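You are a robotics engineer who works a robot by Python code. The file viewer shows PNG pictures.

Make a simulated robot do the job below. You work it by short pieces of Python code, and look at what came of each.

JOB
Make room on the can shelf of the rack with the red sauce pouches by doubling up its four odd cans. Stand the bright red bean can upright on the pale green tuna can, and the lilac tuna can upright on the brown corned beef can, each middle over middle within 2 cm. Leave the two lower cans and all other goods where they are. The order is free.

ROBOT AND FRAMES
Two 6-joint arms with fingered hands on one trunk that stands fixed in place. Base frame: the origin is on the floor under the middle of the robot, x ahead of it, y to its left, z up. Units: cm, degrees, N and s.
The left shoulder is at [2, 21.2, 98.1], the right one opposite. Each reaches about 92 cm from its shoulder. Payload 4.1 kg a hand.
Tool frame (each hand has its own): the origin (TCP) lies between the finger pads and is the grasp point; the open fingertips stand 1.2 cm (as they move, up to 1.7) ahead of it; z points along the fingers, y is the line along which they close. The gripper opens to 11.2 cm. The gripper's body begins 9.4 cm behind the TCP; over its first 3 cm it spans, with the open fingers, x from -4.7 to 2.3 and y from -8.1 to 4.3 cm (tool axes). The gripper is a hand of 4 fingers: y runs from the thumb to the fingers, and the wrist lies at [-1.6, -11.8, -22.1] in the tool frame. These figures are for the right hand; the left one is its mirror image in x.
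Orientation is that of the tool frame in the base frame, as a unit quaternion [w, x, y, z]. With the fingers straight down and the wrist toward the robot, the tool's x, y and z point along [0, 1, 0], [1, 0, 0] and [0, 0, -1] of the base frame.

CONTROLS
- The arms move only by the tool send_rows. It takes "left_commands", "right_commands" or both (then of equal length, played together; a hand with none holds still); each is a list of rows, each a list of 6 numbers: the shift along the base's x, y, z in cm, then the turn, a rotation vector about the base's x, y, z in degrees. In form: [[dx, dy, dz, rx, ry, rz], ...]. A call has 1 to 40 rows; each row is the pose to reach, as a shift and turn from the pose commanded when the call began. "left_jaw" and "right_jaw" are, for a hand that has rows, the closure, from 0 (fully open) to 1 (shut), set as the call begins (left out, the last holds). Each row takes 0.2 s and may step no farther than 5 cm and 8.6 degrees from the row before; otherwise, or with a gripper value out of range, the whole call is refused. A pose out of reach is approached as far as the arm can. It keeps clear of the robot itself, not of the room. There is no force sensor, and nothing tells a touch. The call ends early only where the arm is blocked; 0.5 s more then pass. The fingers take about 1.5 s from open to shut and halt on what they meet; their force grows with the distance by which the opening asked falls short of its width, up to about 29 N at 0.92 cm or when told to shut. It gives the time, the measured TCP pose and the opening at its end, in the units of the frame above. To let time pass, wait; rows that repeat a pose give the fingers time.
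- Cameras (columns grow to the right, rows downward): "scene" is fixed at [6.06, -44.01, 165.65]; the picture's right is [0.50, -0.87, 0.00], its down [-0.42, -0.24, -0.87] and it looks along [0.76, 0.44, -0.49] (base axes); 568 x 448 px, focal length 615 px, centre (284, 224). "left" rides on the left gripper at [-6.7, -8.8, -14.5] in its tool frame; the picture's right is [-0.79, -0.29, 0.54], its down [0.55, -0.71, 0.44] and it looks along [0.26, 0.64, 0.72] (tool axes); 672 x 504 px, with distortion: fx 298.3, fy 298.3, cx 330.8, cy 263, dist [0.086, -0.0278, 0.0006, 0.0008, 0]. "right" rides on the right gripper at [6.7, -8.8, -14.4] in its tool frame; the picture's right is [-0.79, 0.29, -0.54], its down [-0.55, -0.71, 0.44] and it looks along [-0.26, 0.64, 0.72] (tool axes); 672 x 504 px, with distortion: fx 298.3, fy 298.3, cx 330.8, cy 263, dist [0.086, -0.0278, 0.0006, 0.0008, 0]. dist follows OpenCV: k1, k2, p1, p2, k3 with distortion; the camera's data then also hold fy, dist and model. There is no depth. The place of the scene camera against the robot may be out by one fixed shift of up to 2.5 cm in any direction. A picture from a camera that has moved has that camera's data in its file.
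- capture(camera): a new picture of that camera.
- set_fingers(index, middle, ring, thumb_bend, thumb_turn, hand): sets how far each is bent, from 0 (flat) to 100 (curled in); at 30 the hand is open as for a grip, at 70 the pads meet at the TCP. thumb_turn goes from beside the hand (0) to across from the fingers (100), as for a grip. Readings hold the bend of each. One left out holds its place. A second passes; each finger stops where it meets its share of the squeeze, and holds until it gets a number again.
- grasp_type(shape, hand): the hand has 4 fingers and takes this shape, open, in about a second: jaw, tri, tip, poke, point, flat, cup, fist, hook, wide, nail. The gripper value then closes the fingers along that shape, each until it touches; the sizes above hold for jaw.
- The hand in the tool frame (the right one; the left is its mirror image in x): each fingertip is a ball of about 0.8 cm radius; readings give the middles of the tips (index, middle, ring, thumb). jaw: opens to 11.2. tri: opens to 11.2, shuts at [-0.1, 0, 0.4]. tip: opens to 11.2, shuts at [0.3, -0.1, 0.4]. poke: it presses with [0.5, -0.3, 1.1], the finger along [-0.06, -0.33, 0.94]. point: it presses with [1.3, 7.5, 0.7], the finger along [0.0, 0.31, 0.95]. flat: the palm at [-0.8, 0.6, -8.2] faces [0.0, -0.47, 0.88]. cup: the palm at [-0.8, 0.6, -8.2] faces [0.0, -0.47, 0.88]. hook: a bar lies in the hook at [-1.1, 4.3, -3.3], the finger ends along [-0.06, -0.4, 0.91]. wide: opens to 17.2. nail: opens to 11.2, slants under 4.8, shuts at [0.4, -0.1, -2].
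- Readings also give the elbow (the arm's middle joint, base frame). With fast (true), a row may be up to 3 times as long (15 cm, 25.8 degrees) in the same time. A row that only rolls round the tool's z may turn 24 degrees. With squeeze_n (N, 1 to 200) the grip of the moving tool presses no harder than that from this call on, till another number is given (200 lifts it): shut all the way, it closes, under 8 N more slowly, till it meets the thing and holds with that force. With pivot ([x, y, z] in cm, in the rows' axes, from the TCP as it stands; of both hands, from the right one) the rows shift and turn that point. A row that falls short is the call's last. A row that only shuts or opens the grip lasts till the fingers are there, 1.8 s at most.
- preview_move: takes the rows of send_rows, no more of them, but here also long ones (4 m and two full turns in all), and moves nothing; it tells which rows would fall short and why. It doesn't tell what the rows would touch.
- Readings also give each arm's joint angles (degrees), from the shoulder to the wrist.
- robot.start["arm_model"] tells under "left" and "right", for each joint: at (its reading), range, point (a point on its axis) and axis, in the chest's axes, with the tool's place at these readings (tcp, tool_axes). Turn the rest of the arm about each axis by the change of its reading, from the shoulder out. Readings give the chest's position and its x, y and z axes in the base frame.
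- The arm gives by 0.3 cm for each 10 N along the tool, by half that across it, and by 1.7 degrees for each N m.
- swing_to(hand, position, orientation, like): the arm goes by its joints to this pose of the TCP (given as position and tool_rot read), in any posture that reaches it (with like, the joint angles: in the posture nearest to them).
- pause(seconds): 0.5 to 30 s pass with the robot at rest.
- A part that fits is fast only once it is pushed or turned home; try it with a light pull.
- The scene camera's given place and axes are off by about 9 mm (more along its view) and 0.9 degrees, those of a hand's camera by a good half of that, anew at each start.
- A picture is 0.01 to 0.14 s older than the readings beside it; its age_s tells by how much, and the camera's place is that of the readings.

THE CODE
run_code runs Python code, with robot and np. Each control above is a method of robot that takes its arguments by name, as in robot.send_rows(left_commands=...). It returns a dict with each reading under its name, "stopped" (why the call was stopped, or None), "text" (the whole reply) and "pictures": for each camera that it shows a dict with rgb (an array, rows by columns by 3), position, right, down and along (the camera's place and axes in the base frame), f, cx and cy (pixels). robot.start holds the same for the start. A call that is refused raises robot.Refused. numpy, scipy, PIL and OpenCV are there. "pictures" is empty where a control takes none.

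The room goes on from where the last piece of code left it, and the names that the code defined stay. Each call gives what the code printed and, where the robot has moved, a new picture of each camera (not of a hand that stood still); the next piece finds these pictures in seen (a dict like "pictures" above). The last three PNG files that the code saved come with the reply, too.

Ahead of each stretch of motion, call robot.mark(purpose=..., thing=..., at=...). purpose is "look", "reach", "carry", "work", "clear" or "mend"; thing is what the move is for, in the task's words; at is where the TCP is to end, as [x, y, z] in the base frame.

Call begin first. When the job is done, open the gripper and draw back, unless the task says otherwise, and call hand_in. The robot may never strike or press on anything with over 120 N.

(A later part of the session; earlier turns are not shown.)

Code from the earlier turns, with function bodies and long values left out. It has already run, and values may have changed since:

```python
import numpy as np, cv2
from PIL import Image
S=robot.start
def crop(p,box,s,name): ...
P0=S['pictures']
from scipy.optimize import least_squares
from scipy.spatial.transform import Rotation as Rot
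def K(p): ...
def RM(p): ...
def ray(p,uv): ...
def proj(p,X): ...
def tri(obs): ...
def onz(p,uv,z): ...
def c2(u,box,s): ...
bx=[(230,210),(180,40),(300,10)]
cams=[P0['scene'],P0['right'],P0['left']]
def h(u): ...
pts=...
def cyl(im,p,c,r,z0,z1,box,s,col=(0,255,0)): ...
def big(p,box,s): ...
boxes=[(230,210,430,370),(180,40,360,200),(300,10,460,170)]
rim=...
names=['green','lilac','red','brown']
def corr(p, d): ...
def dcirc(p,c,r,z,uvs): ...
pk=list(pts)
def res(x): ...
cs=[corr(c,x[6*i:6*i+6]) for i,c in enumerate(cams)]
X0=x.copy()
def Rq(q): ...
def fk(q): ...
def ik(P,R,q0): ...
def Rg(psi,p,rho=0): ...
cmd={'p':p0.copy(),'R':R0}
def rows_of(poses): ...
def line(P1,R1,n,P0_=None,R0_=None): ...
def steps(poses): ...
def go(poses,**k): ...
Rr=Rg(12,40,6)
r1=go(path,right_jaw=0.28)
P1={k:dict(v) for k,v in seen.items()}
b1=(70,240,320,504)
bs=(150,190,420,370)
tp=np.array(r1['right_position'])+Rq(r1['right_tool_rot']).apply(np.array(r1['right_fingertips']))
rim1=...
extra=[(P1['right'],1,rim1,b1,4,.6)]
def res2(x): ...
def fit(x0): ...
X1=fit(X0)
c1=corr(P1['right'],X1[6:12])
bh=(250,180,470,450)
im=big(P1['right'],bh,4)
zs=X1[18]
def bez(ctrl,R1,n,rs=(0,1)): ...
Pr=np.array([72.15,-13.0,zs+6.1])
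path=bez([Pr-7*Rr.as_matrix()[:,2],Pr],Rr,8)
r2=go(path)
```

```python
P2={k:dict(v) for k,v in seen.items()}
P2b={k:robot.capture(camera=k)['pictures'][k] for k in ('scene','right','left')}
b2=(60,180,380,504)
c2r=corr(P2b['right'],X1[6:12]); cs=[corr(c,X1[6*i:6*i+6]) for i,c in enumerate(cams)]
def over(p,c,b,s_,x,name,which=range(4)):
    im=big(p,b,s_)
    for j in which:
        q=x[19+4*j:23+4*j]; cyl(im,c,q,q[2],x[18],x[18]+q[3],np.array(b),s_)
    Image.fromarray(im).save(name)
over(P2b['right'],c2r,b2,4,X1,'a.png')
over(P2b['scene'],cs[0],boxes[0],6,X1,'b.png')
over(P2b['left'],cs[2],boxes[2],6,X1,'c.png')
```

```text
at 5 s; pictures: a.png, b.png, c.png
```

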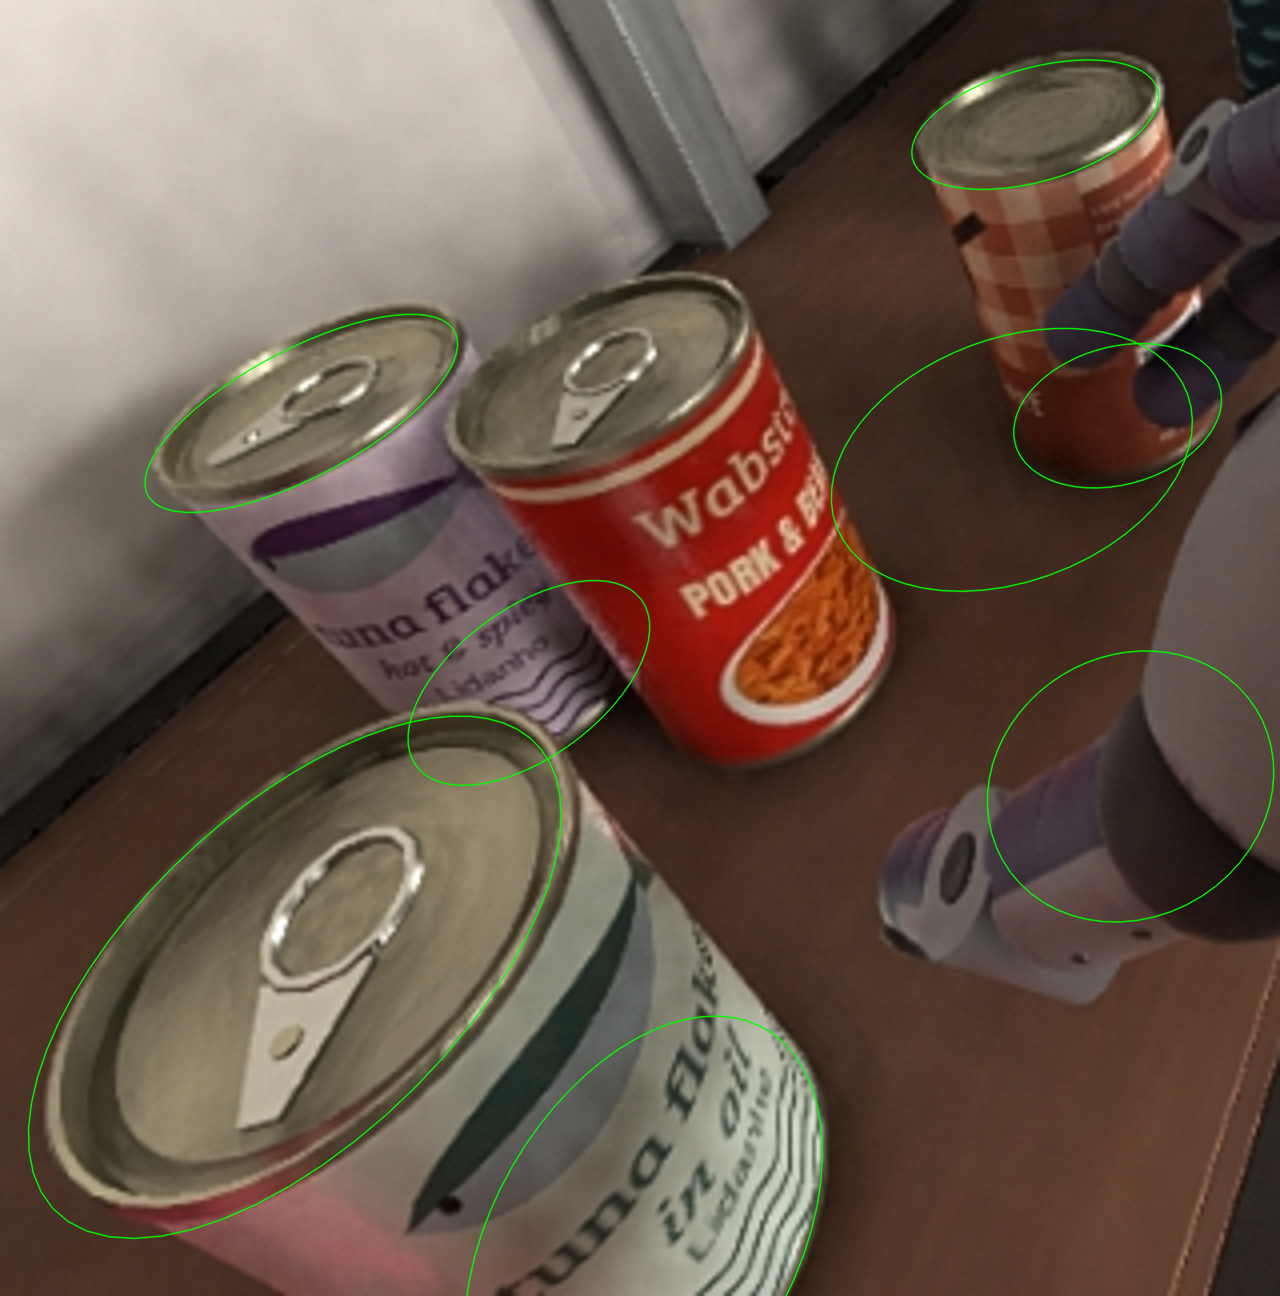

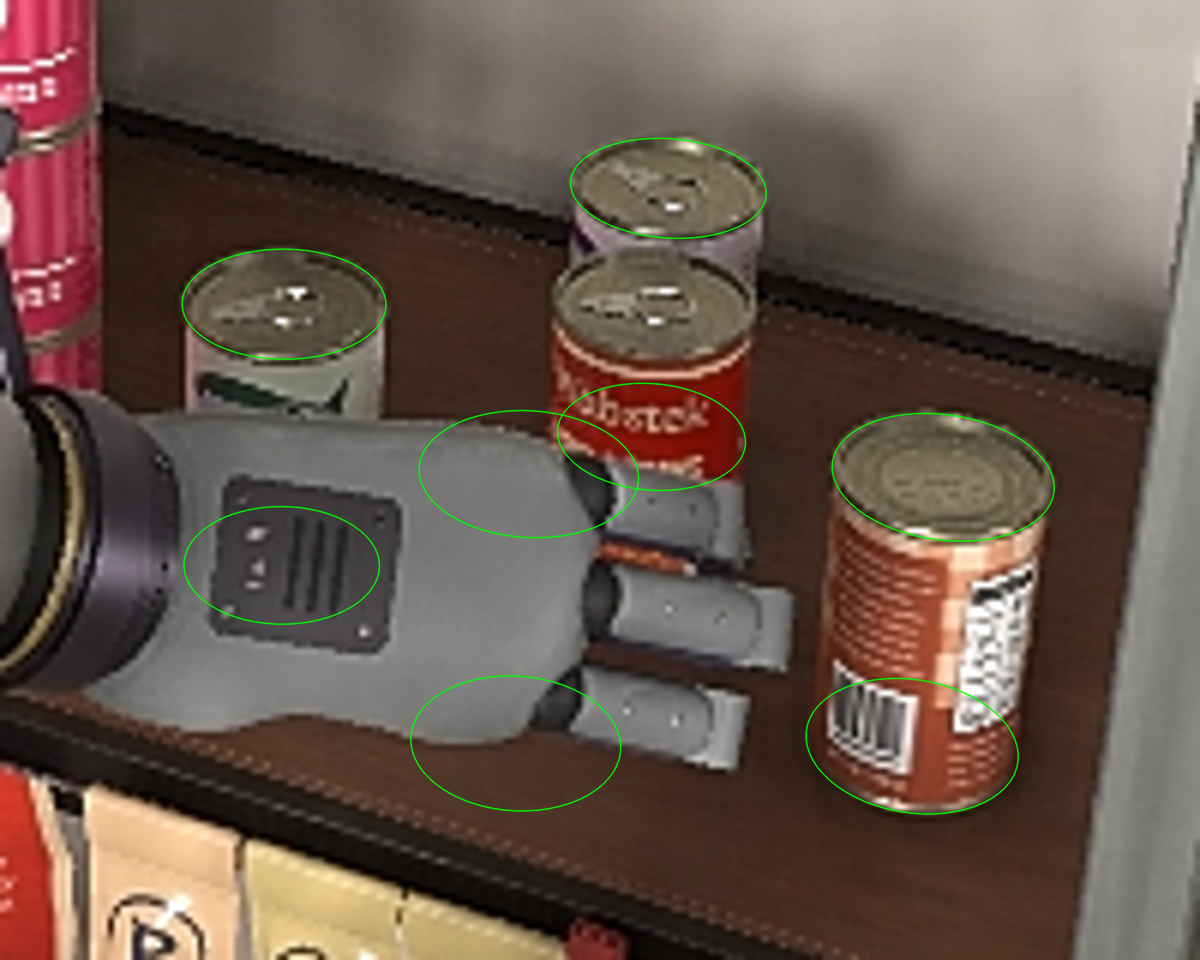

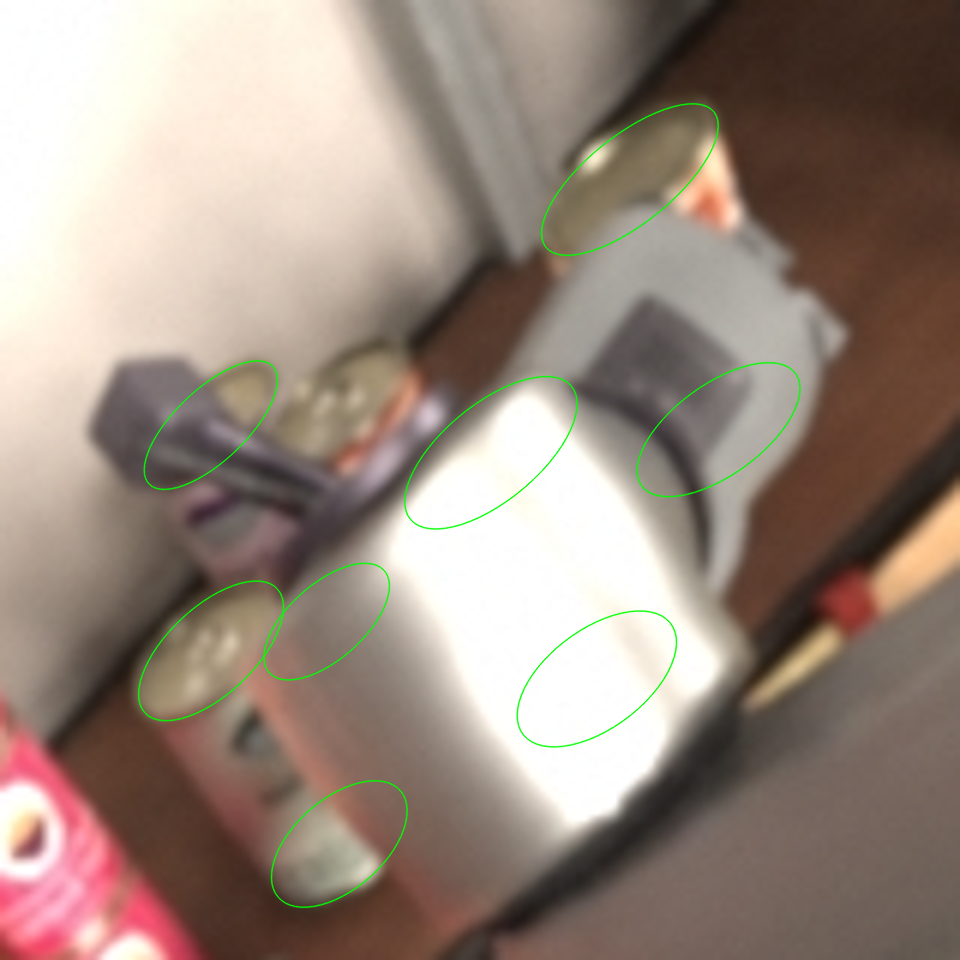

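```python
rim2={'green':([(45,1090),(65,1160),(110,1197),(165,1206),(260,1180),(370,1118),(470,1030),(540,930),(577,830),(570,760),(530,715),(470,700),(390,715),(290,765),(190,850),(110,950),(60,1035)],[(826,1150),(812,1230)]),
'lilac':([(152,460),(170,492),(215,502),(290,485),(370,447),(440,392),(465,335),(440,307),(390,306),(310,330),(230,375),(175,420)],[]),
'brown':([(913,145),(940,177),(990,184),(1060,172),(1130,140),(1164,90),(1140,60),(1090,52),(1020,64),(950,98)],[(1040,458),(1090,474),(1150,463)])}
extra=extra[:1]+[(P2b['right'],1,rim2,b2,4,.8)]
X2=fit(X1); zs=X2[18]
cs=[corr(c,X2[6*i:6*i+6]) for i,c in enumerate(cams)]; c2r=corr(P2b['right'],X2[6:12])
redT=[(447,425),(470,468),(530,480),(610,463),(690,420),(745,360),(750,315),(720,280),(670,272),(600,288),(520,330),(465,382)]
redB=[(740,768),(690,752),(800,754),(860,712),(895,640)]
redS=[(552,303),(757,306),(654,248),(654,361)]
rr,hh=X2[29],X2[30]
def f(v): return np.r_[dcirc(c2r,v,rr,zs+hh,np.array([c2(u,b2,4) for u in redT])),dcirc(c2r,v,rr,zs,np.array([c2(u,b2,4) for u in redB])),dcirc(cs[0],v,rr,zs+hh,np.array([c2(u,bx[0],6) for u in redS]))]
s=least_squares(f,[80,-12]); red2=s.x; print('red',red2,s.fun)
X2r=X2.copy(); X2r[27:29]=red2
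over(P2b['right'],c2r,b2,4,X2r,'a.png'); over(P2b['scene'],cs[0],boxes[0],6,X2r,'b.png')
for j in (0,1,3): print(names[j],X2[19+4*j:21+4*j]-red2,np.linalg.norm(X2[19+4*j:21+4*j]-red2))
```

```text
92.89107953095046 261
[[ 0.15  1.1  -0.95  0.2   1.03 -0.31]
 [-0.39  0.38 -0.79  0.48  1.15  0.73]
 [-0.05 -0.16  0.6  -0.05 -0.    0.49]]
[[0.61 0.43 0.37 0.16 0.35 0.18]
 [0.1  0.18 0.53 0.09 0.12 0.16]
 [0.29 0.27 0.49 0.23 0.24 0.24]]
104.63141240514304 0.442866756283118
[[ 76.31  -4.27   2.68   8.44]
 [ 87.03 -10.43   2.73   8.38]
 [ 72.76 -13.21   2.71   8.33]
 [ 77.78 -22.1    2.72   8.35]]
[[0.3  0.28 0.02 0.05]
 [0.32 0.3  0.02 0.05]
 [0.28 0.28 0.02 0.05]
 [0.27 0.29 0.02 0.06]]
red [ 81.35 -12.66] [ 0.77  0.06  0.94  1.71  1.94  1.28 -0.69  0.32  1.52  1.78  1.72  1.47
 -0.24 -1.75  0.43  0.69 -0.64  0.02 -0.07  0.45  0.08]
green [-5.04  8.4 ] 9.79288592213257
lilac [5.68 2.24] 6.100119404052297
brown [-3.57 -9.43] 10.086555390213812
at 5 s; pictures: a.png, b.png
```

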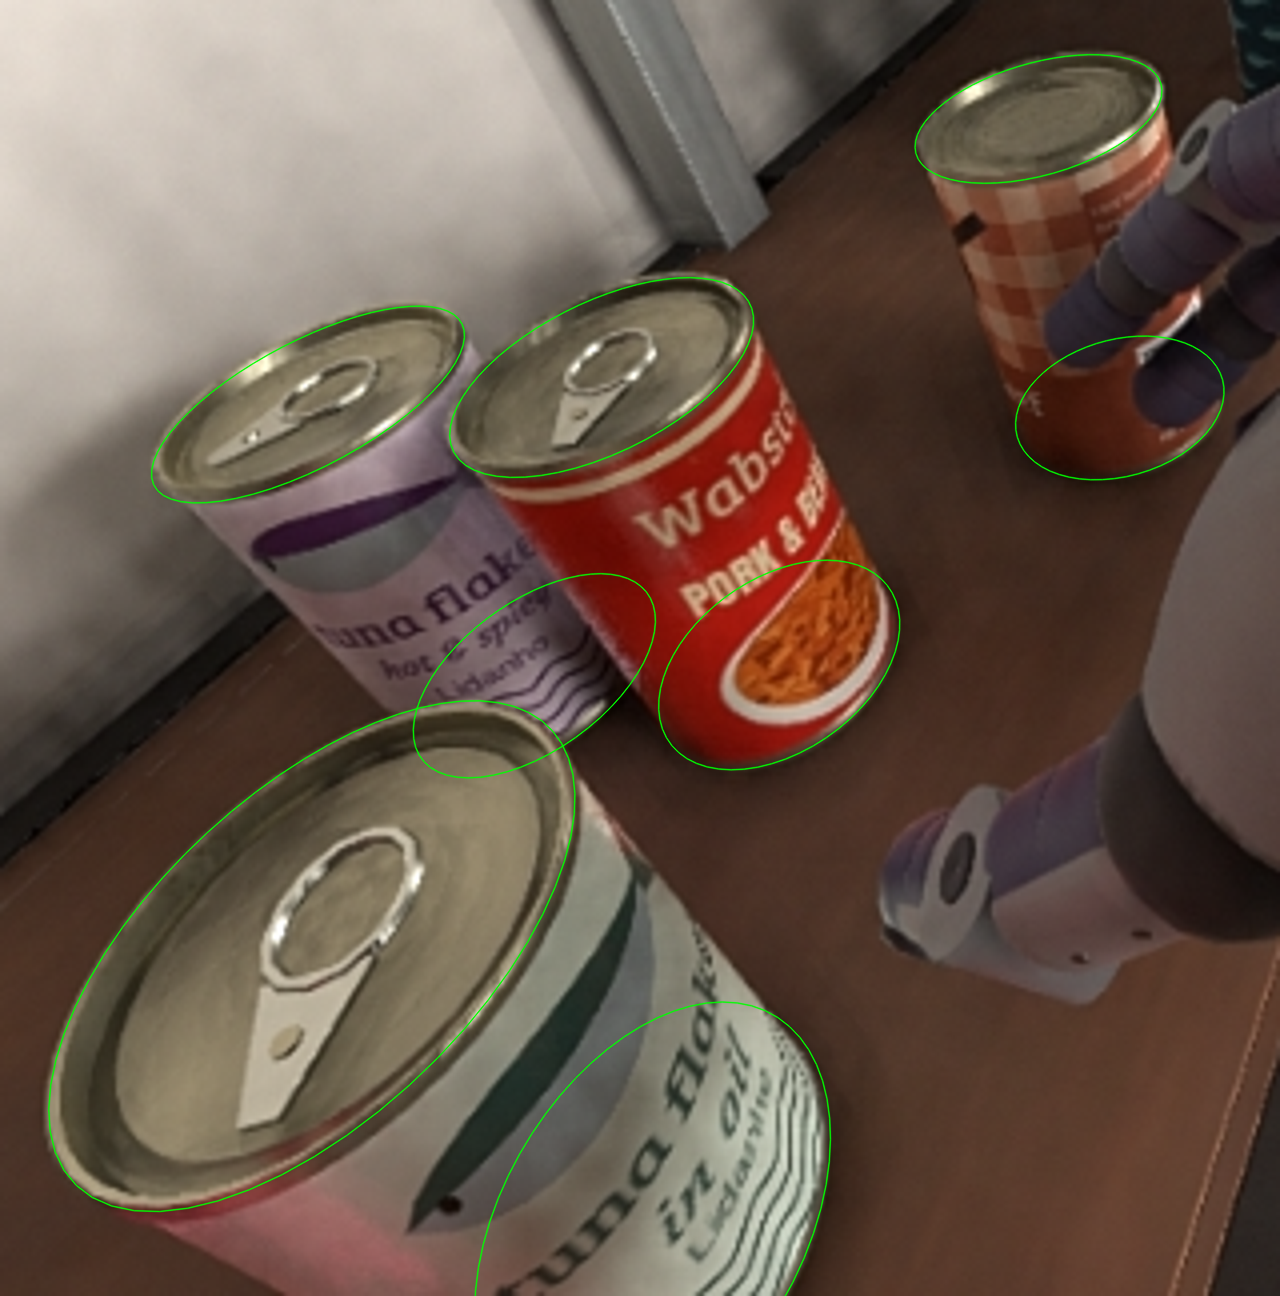

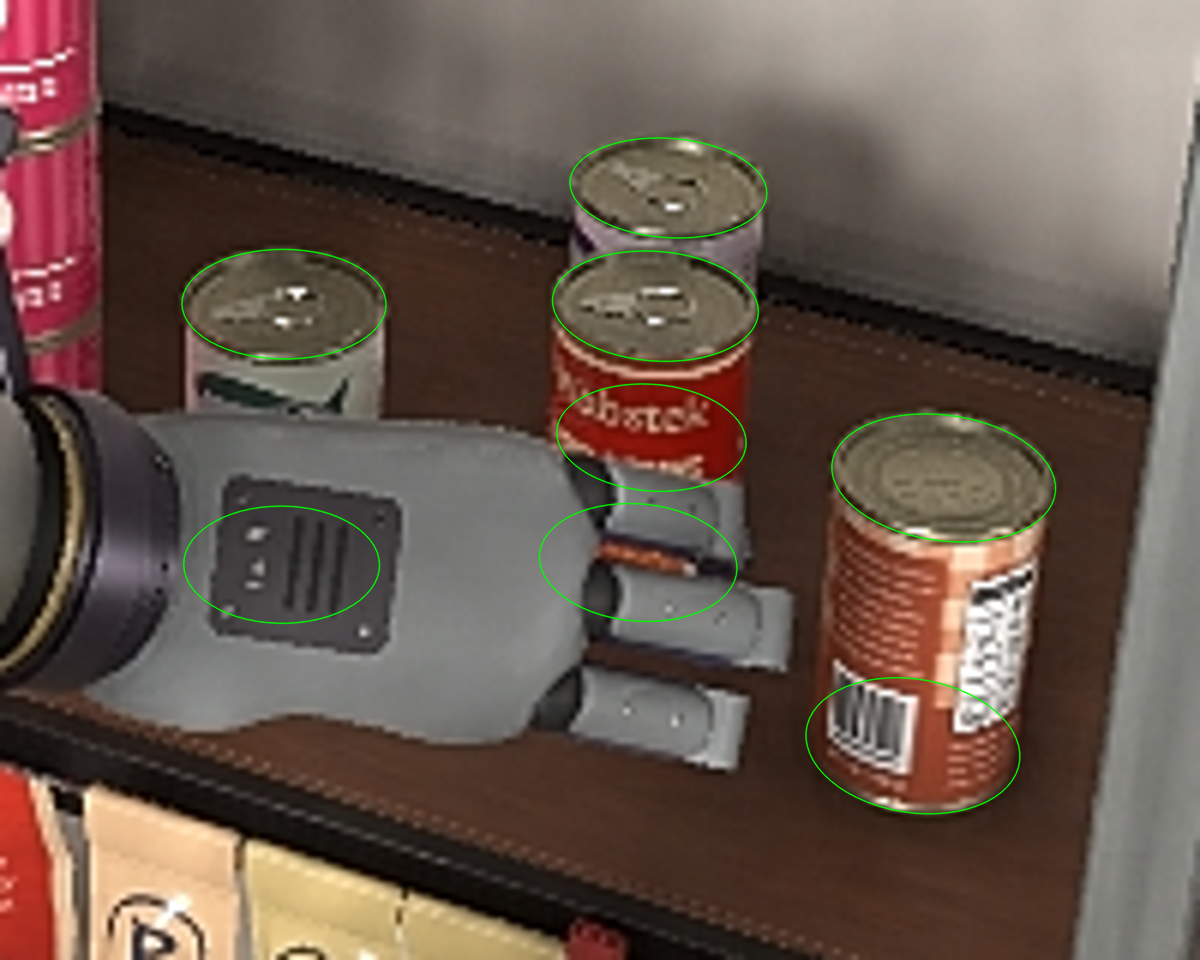

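```python
# fuller fit: per-view pose noise, fingertips as anchors, red's new place
tipuv={0:(331.4,260.6),1:(353.4,275.9),3:(294.6,397.6)}
tp2=np.array(r2['right_position'])+Rq(r2['right_tool_rot']).apply(np.array(r2['right_fingertips']))
print('X1',proj(corr(P2b['right'],X1[6:12]),tp2),'X2',proj(c2r,tp2),'raw',proj(P2b['right'],tp2))
def U(L,b,s_): return np.array([c2(u,b,s_) for u in L])
# views: (picture, camera index, {object:(top pts,bottom pts)}, weight)
views=[]
for i in range(3): views.append((cams[i],i,{n:(U(rim[i][n][0],bx[i],6),U(rim[i][n][1],bx[i],6)) for n in names},[.35,.4,.7][i]))
views[0][2]['red2']=(U(redS,bx[0],6),[])
views.append((P1['right'],1,{n:(U(T,b1,4),U(B,b1,4)) for n,(T,B) in rim1.items()},.6))
views.append((P2b['right'],1,{**{n:(U(T,b2,4),U(B,b2,4)) for n,(T,B) in rim2.items()},'red2':(U(redT,b2,4),U(redB,b2,4))},.7))
objs=names+['red2']
def unpack(x):
    o=dict(cam=x[:18].reshape(3,6),zs=x[18],r=x[19],h=x[20],db=x[21],xy=dict(zip(objs,x[22:22+2*len(objs)].reshape(-1,2))))
    k=22+2*len(objs); o['pts']=x[k:k+3*len(pk)].reshape(-1,3); o['vn']=x[k+3*len(pk):].reshape(-1,6); return o
def vcam(o,vi):
    p,ci=views[vi][:2]; return corr(p,o['cam'][ci]+(o['vn'][vi] if ci else 0))
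def res3(x):
    o=unpack(x); r=list(np.ravel(o['cam']/np.array([[1.2,1.2,1.4,.55,.55,.55],[.3,.3,.5,.35,.35,.35],[.3,.3,.5,.35,.35,.35]])))
    r+=list(np.ravel(o['vn']/np.array([.06,.06,.06,.15,.15,.15])))+[o['db']/.1]
    for vi,(p,ci,ob,w) in enumerate(views):
        c=vcam(o,vi)
        for n,(T,B) in ob.items():
            if len(T): r+=[e/w for e in dcirc(c,o['xy'][n],o['r'],o['zs']+o['h'],T)]
            if len(B): r+=[e/w/1.5 for e in dcirc(c,o['xy'][n],o['r']-o['db'],o['zs'],B)]
        if vi<3:
            for j,k in enumerate(pk):
                if pts[k][vi]: r+=list((proj(c,o['pts'][j])[0]-h(pts[k][vi]))/1.2)
    u=proj(corr(P2b['right'],o['cam'][1]),tp2)
    for i,t in tipuv.items(): r+=list((u[i]-t)/(2.0 if i<3 else 4))
    return np.array(r)
x0=np.r_[X1[:18],zs,2.7,8.4,0,np.ravel([X2[19+4*j:21+4*j] for j in range(4)]),red2,X2[35:],np.zeros(6*len(views))]
def fit3(x0):
    s=least_squares(res3,x0,loss='soft_l1'); o=unpack(s.x); sd=unpack(np.sqrt(np.diag(np.linalg.inv(s.jac.T@s.jac))))
    print(s.cost,len(s.fun)); print(o['cam']); print(o['vn']); print(o['zs'],sd['zs'],o['r'],o['h'],o['db'])
    for n in objs: print(n,o['xy'][n],sd['xy'][n])
    print('tips',s.fun[-6:]); return s.x,o
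X3,O=fit3(x0)
for j,k in enumerate(pk): print(k,O['pts'][j])
qn=np.array(r2['right_joint angles'])
for psi in (12,20,25,30,35):
  for p_ in (30,35,40):
    out=[]
    for P in [np.r_[O['xy']['red2'],O['zs']+6.1],np.r_[O['xy']['red2']+[-1,.5],O['zs']+11],np.r_[O['xy']['green'],O['zs']+16]]:
        q,e=ik(P,Rg(psi,p_,6),qn); out.append('%4.0f/%4.0f/%4.0f/%3.1f'%(q[3],q[5],q[6],e))
    print(psi,p_,out)
```

```text
X1 [[327.49 257.2 ]
 [349.03 273.76]
 [375.16 286.92]
 [290.96 398.41]] X2 [[333.64 256.99]
 [355.33 273.51]
 [381.67 286.51]
 [302.22 400.42]] raw [[334.49 259.74]
 [356.94 277.06]
 [384.29 290.86]
 [297.36 412.25]]
74.24260530315343 319
[[ 0.69  0.66 -1.38 -0.02  0.4  -0.52]
 [ 0.01  0.1  -1.36  0.14  0.73  0.17]
 [-0.02 -0.03  0.08 -0.2   0.02  0.15]]
[[ 0.   -0.   -0.   -0.   -0.    0.  ]
 [ 0.02 -0.    0.01 -0.01  0.03  0.19]
 [-0.   -0.    0.   -0.03  0.    0.03]
 [ 0.03 -0.    0.03  0.15  0.03 -0.03]
 [-0.03  0.03 -0.05 -0.16  0.05 -0.06]]
104.84116071875356 0.31352699285503965 2.7086714117260735 8.476236481980727 0.0694843108029452
green [75.78 -4.05] [0.25 0.21]
lilac [ 86.42 -10.08] [0.29 0.23]
red [ 72.23 -13.03] [0.23 0.21]
brown [ 77.33 -21.85] [0.24 0.23]
red2 [ 80.78 -12.34] [0.26 0.22]
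tips [-0.53 -0.67 -0.96 -0.21  0.49  0.21]
towertop [ 73.98   6.29 136.91]
pouchRB [66.82 -2.85 88.51]
pouchLB [62.73  6.35 89.15]
cliptop [ 65.97 -18.3  105.86]
clipbot [ 64.8  -18.47  98.9 ]
cheeseL [ 66.58 -34.21 137.09]
cheeseR [ 67.42 -41.43 137.14]
sachetTL [ 64.4   -4.63 105.74]
sachetTR [ 66.58 -27.96 105.04]
pinklogo_top [ 72.77   3.81 121.4 ]
pinklogo_mid [ 72.74   3.97 115.29]
12 30 ['  67/  57/ 169/0.0', '  61/  59/ 160/0.0', '  51/  68/ 152/0.0']
12 35 ['  59/  59/ 157/0.0', '  51/  62/ 147/0.0', '  30/  73/ 135/0.0']
12 40 ['  48/  62/ 144/0.0', '  25/  68/ 126/0.0', '  25/  75/ 128/1.1']
20 30 ['  74/  48/ 171/0.0', '  69/  49/ 162/0.0', '  63/  58/ 155/0.0']
20 35 ['  68/  49/ 159/0.0', '  62/  52/ 149/0.0', '  53/  62/ 143/0.0']
20 40 ['  60/  53/ 146/0.0', '  51/  57/ 136/0.0', '  34/  68/ 126/0.0']
25 30 ['  76/  42/ 172/0.0', '  72/  43/ 162/0.0', '  68/  52/ 156/0.0']
25 35 ['  71/  43/ 159/0.0', '  66/  46/ 149/0.0', '  59/  56/ 143/0.0']
25 40 ['  64/  47/ 146/0.0', '  56/  50/ 135/0.0', '  47/  61/ 129/0.0']
30 30 ['  78/  35/ 173/0.0', '  75/  36/ 162/0.0', '  72/  46/ 155/0.0']
30 35 ['  74/  37/ 159/0.0', '  69/  40/ 148/0.0', '  64/  50/ 142/0.0']
30 40 ['  67/  41/ 144/0.0', '  60/  44/ 133/0.0', '  53/  55/ 129/0.0']
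35 30 ['  79/  29/ 175/0.0', '  76/  30/ 162/0.0', '  74/  39/ 154/0.0']
35 35 ['  75/  31/ 158/0.0', '  70/  33/ 145/0.0', '  67/  44/ 140/0.0']
35 40 ['  69/  35/ 142/0.0', '  62/  39/ 130/0.0', '  57/  49/ 127/0.0']
at 5 s; pictures: none, as the robot has not moved
```

```python
zs=O['zs']
def tool_cam(c,r):
    R=Rq(r['right_tool_rot']); q=dict(c); q['position']=R.inv().apply(np.array(c['position'])-r['right_position'])
    for k in ('right','down','along'): q[k]=R.inv().apply(np.array(c[k]))
    return q
tr2=tool_cam(corr(P2b['right'],O['cam'][1]),r2); ts2=tool_cam(corr(P2b['scene'],O['cam'][0]),r2); tl2=tool_cam(corr(P2b['left'],O['cam'][2]),r2)
ts0=tool_cam(corr(P0['scene'],O['cam'][0]),S); ts1=tool_cam(corr(P1['scene'],O['cam'][0]),r1)
def onx(p,uv,x):
    o,v=ray(p,uv); return o+v*(x-o[0])/v[0]
print('index PIP cap',onx(tr2,c2((1193,148),b2,4),1.9),'thumb IP cap',onx(tr2,c2((958,865),b2,4),.9),'thumb MCP',onx(tr2,c2((1190,800),b2,4),0.3))
print('open: index PIP cap',onx(tr2,h((714,457)),2.0),onx(ts0,h((562,668)),-4.2),'thumb cap',onx(tr2,h((590,808)),.9),onx(ts0,h((281,845)),-.9))
print('tri PIP',tri([(tr2,c2((1193,148),b2,4))]+[(ts2,c2((735,470),bx[0],6))]))
print(ts0['position'],ts1['position'],ts2['position'],tl2['position'])
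def grid(p,c,b,s_,x,name,gam=.7):
    im=(255*(big(p,b,s_)/255.)**gam).astype(np.uint8)
    for y in range(-12,11,2):
        u=(proj(c,[[x,y,z] for z in np.linspace(-14,2,20)])-b[:2]+.5)*s_; cv2.polylines(im,[u.astype(np.int32)],False,(0,255,0),1,cv2.LINE_AA); cv2.putText(im,'y%d'%y,tuple(u[-1].astype(int).tolist()),0,.5,(255,255,0),2)
    for z in range(-14,3,2):
        u=(proj(c,[[x,y,z] for y in np.linspace(-12,10,20)])-b[:2]+.5)*s_; cv2.polylines(im,[u.astype(np.int32)],False,(0,255,255),1,cv2.LINE_AA); cv2.putText(im,'z%d'%z,tuple(u[-1].astype(int).tolist()),0,.5,(255,255,0),2)
    Image.fromarray(im).save(name)
grid(P2b['right'],tr2,(250,130,600,480),3,0.3,'a.png')
grid(P0['scene'],ts0,(60,220,330,448),4,-3.4,'b.png')
crop(P2b['left'],(260,0,560,300),3,'c.png')
```

```text
index PIP cap [ 1.9   5.31 -3.93] thumb IP cap [ 0.9  -5.46 -2.09] thumb MCP [ 0.3  -5.02 -5.52]
open: index PIP cap [ 2.    3.49 -4.6 ] [-4.2   6.69 -4.45] thumb cap [ 0.9  -5.78 -1.91] [-0.9  -5.52 -2.21]
tri PIP (array([ 2.08,  5.72, -3.7 ]), [0.3, 0.3])
[-28.94 -24.24 -36.97] [ -5.85  23.84 -76.86] [ -6.39  23.18 -89.4 ] [ -3.02 -25.31 -58.37]
at 5 s; pictures: a.png, b.png, c.png
```

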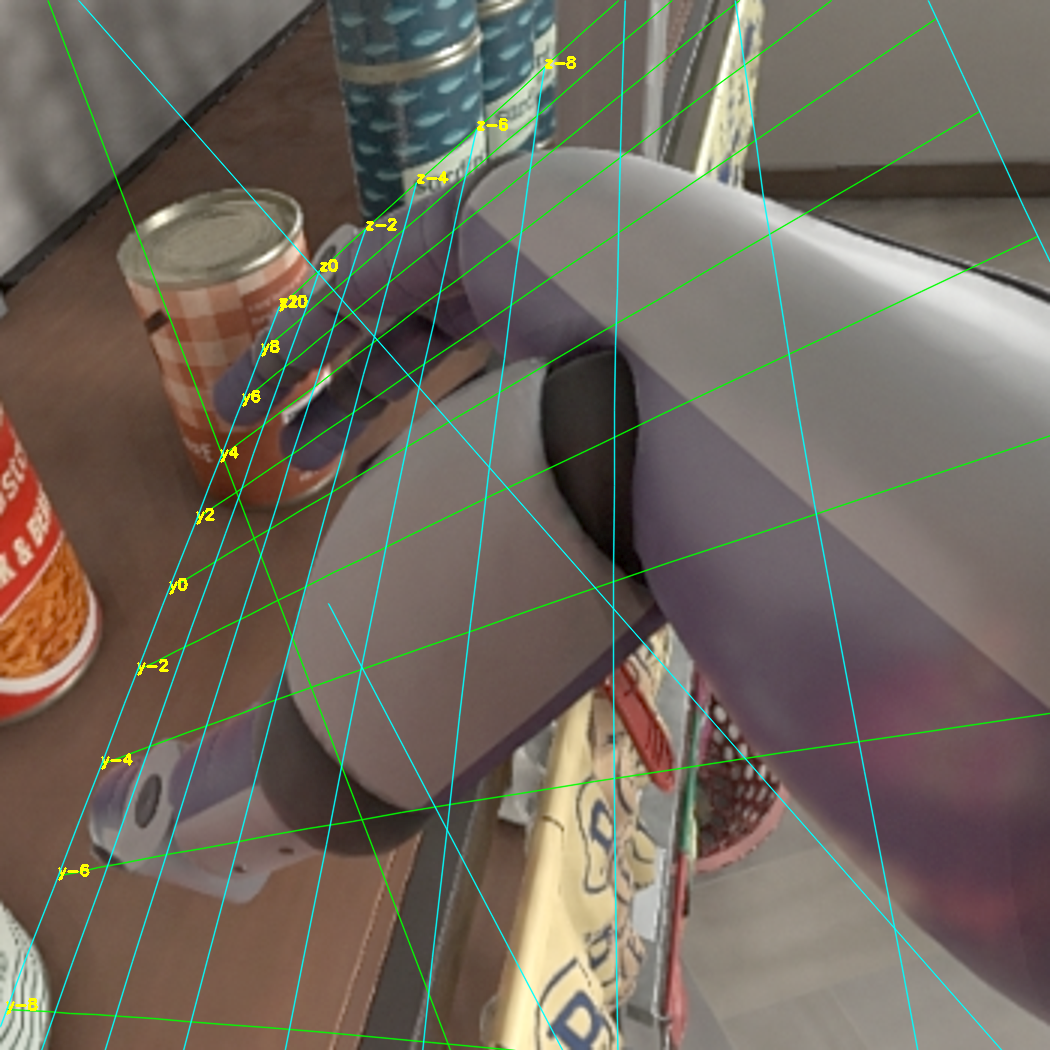

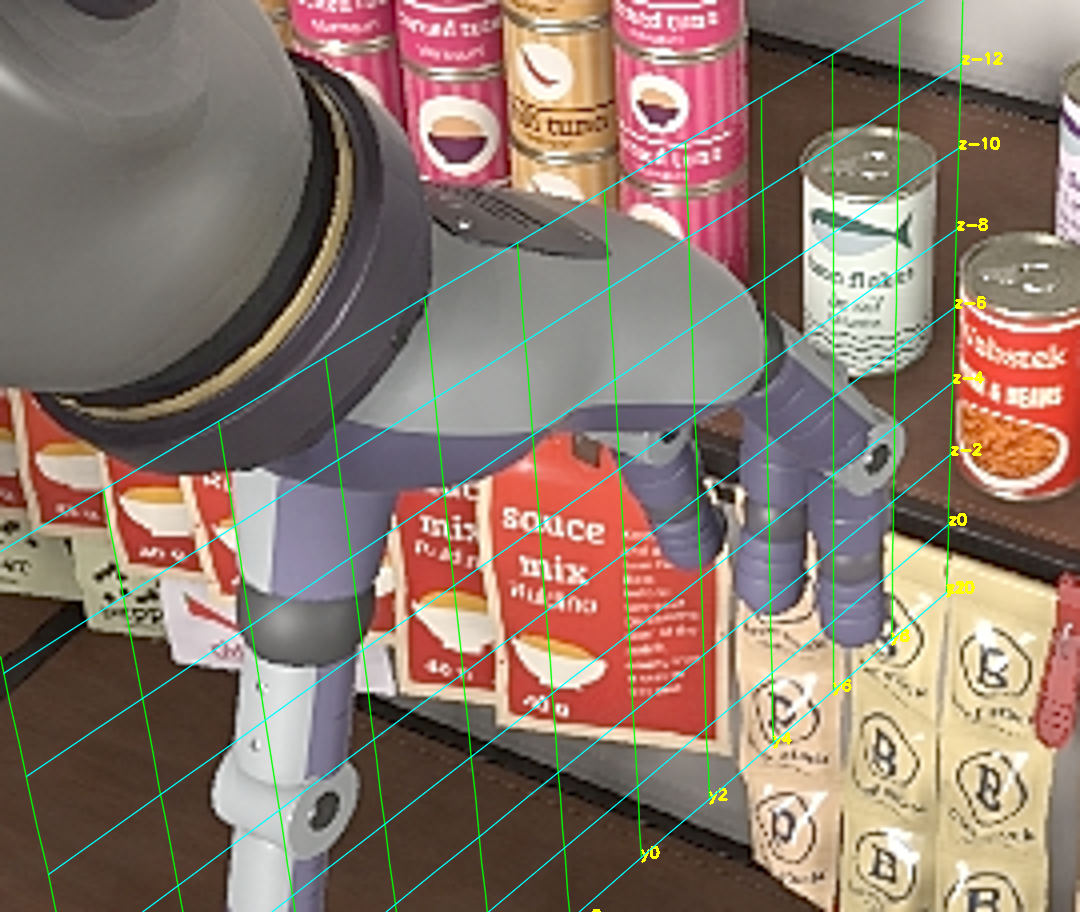

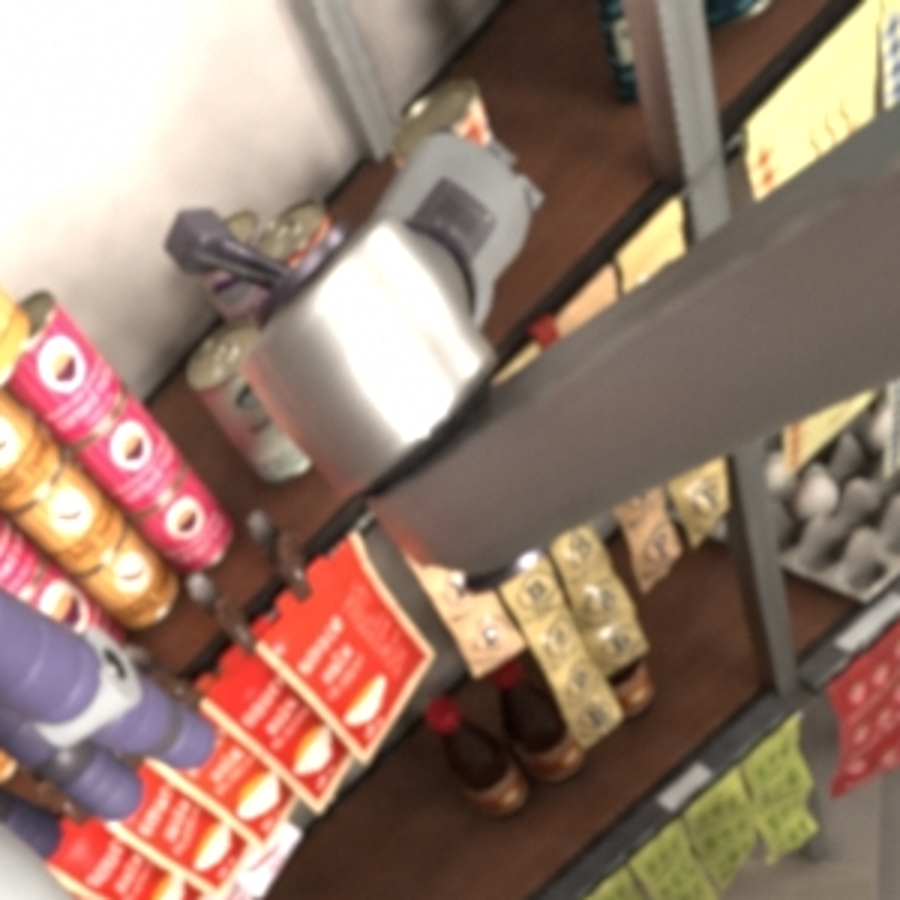

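```python
def hand(g):
    w=(g-7.8)/3.35; L=lambda a,b: np.array(a)+(np.array(b)-np.array(a))*w
    caps=[]
    F=[((1.0,3.0,-7.6),L((1.1,5.6,-3.8),(1.2,6.6,-4.3)),L((1.02,4.86,.36),(1.15,6.28,.44))),
       ((-1.1,3.3,-7.8),L((-1.1,6.4,-4.1),(-1.1,7.15,-4.6)),L((-1.07,4.78,.41),(-1.15,6.35,.44))),
       ((-3.2,2.8,-7.8),L((-3.4,5.8,-4.1),(-3.4,6.7,-4.5)),L((-3.31,4.86,.03),(-3.4,6.44,-.03)))]
    for m,p,t in F: caps+=[(m,1.15,p,1.05),(p,1.0,t,.85)]
    ip=L((0,-5.45,-2.1),(0,-5.65,-2.05)); tt_=L((-.06,-4.86,.3),(0,-6.4,.21))
    caps+=[((0,-3.2,-10.3),1.9,(0,-5.0,-5.8),1.35),((0,-5,-5.5),1.15,ip,1.05),(ip,1.05,tt_,.85)]
    for x_ in (-3.3,-1.2,.9): caps+=[((x_,2.3,-8.6),1.65,(x_,-1.5,-11),1.75),((x_,-1.5,-11),1.75,(x_,-4.5,-12.5),1.9)]
    caps+=[((-1.6,-7.3,-16.1),4.3,(-1.6,-11.8,-22.1),4.8),((6.7,-8.8,-14.4),1.9,(2,-8.5,-15.5),1.2)]
    S_=[]
    for a,ra,b,rb in caps:
        for k in np.linspace(0,1,7): S_.append(np.r_[np.array(a)*(1-k)+np.array(b)*k,ra*(1-k)+rb*k])
    return np.array(S_)
def drawh(p,c,g,b,s_,name):
    im=(255*(big(p,b,s_)/255.)**.8).astype(np.uint8); H=hand(g); m=np.zeros(im.shape[:2],np.uint8)
    for q,u in zip(H,proj(c,H[:,:3])):
        d=(q[:3]-c['position'])@c['along']
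        cv2.circle(m,tuple(np.round((u-b[:2]+.5)*s_).astype(int).tolist()),int(s_*c['f']*q[3]/d),255,-1)
    cv2.drawContours(im,cv2.findContours(m,cv2.RETR_LIST,cv2.CHAIN_APPROX_NONE)[0],-1,(0,255,0),1); Image.fromarray(im).save(name)
drawh(P2b['scene'],ts2,7.8,(180,210,390,370),6,'a.png'); drawh(P0['scene'],ts0,11.15,(60,220,330,448),4,'b.png'); drawh(P2b['left'],tl2,7.8,(300,20,460,180),6,'c.png')
def dcyl(Sp,c,z1,r=2.72):
    dr=np.hypot(Sp[:,0]-c[0],Sp[:,1]-c[1])-r; dz=Sp[:,2]-z1
    return (np.where((dr>0)&(dz>0),np.hypot(dr,dz),np.maximum(dr,dz))-Sp[:,3]).min()
def world(P,R,g):
    H=hand(g); return np.c_[R.apply(H[:,:3])+P,H[:,3]]
top=zs+O['h']; XY=O['xy']
out=[]
for psi in range(0,70,5):
  for p_ in (35,40,45,50,55):
    for rho in (0,6,12,18):
      R=Rg(psi,p_,rho); tips=R.apply([[.95,3.5,.5],[-1.1,3.5,.5],[-3.2,3.5,.1],[0,-3.5,.4]])
      z=top-1.3-tips[:,2].max(); P=np.r_[XY['red2'],z]; W=world(P,R,7.4)
      d=[dcyl(W,XY[n],top) for n in ('green','brown','lilac')]
      if min(d)>0.3:
        q,e=ik(P,R,qn)
        if e<.05 and q[6]<168: out.append((round(min(d),2),psi,p_,rho,round(z-zs,1),np.round(d,1),round(q[3]),round(q[5]),round(q[6]),np.round(tips[:,2]+z-zs,1)))
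for o in sorted(out,key=lambda a:-a[0])[:30]: print(*o)
```

```text
0.69 55 55 6 6.7 [2.1 0.9 0.7] 21 52 64 [7.2 6.  5.1 6. ]
0.66 55 55 12 6.3 [2.2 0.8 0.7] 53 33 87 [7.2 6.  5.2 5.3]
0.62 55 55 18 6.0 [2.2 0.8 0.6] 66 27 110 [7.2 6.1 5.2 4.6]
0.54 50 55 18 6.0 [1.8 0.5 1. ] 65 33 115 [7.2 6.1 5.2 4.6]
0.52 50 55 12 6.3 [1.8 0.5 1.1] 54 37 97 [7.2 6.  5.2 5.3]
0.51 50 55 6 6.7 [1.8 0.5 1.1] 31 49 77 [7.2 6.  5.1 6. ]
0.3 60 50 6 6.6 [2.4 0.6 0.3] 38 38 63 [7.2 5.9 4.8 5.9]
at 5 s; pictures: a.png, b.png, c.png
```

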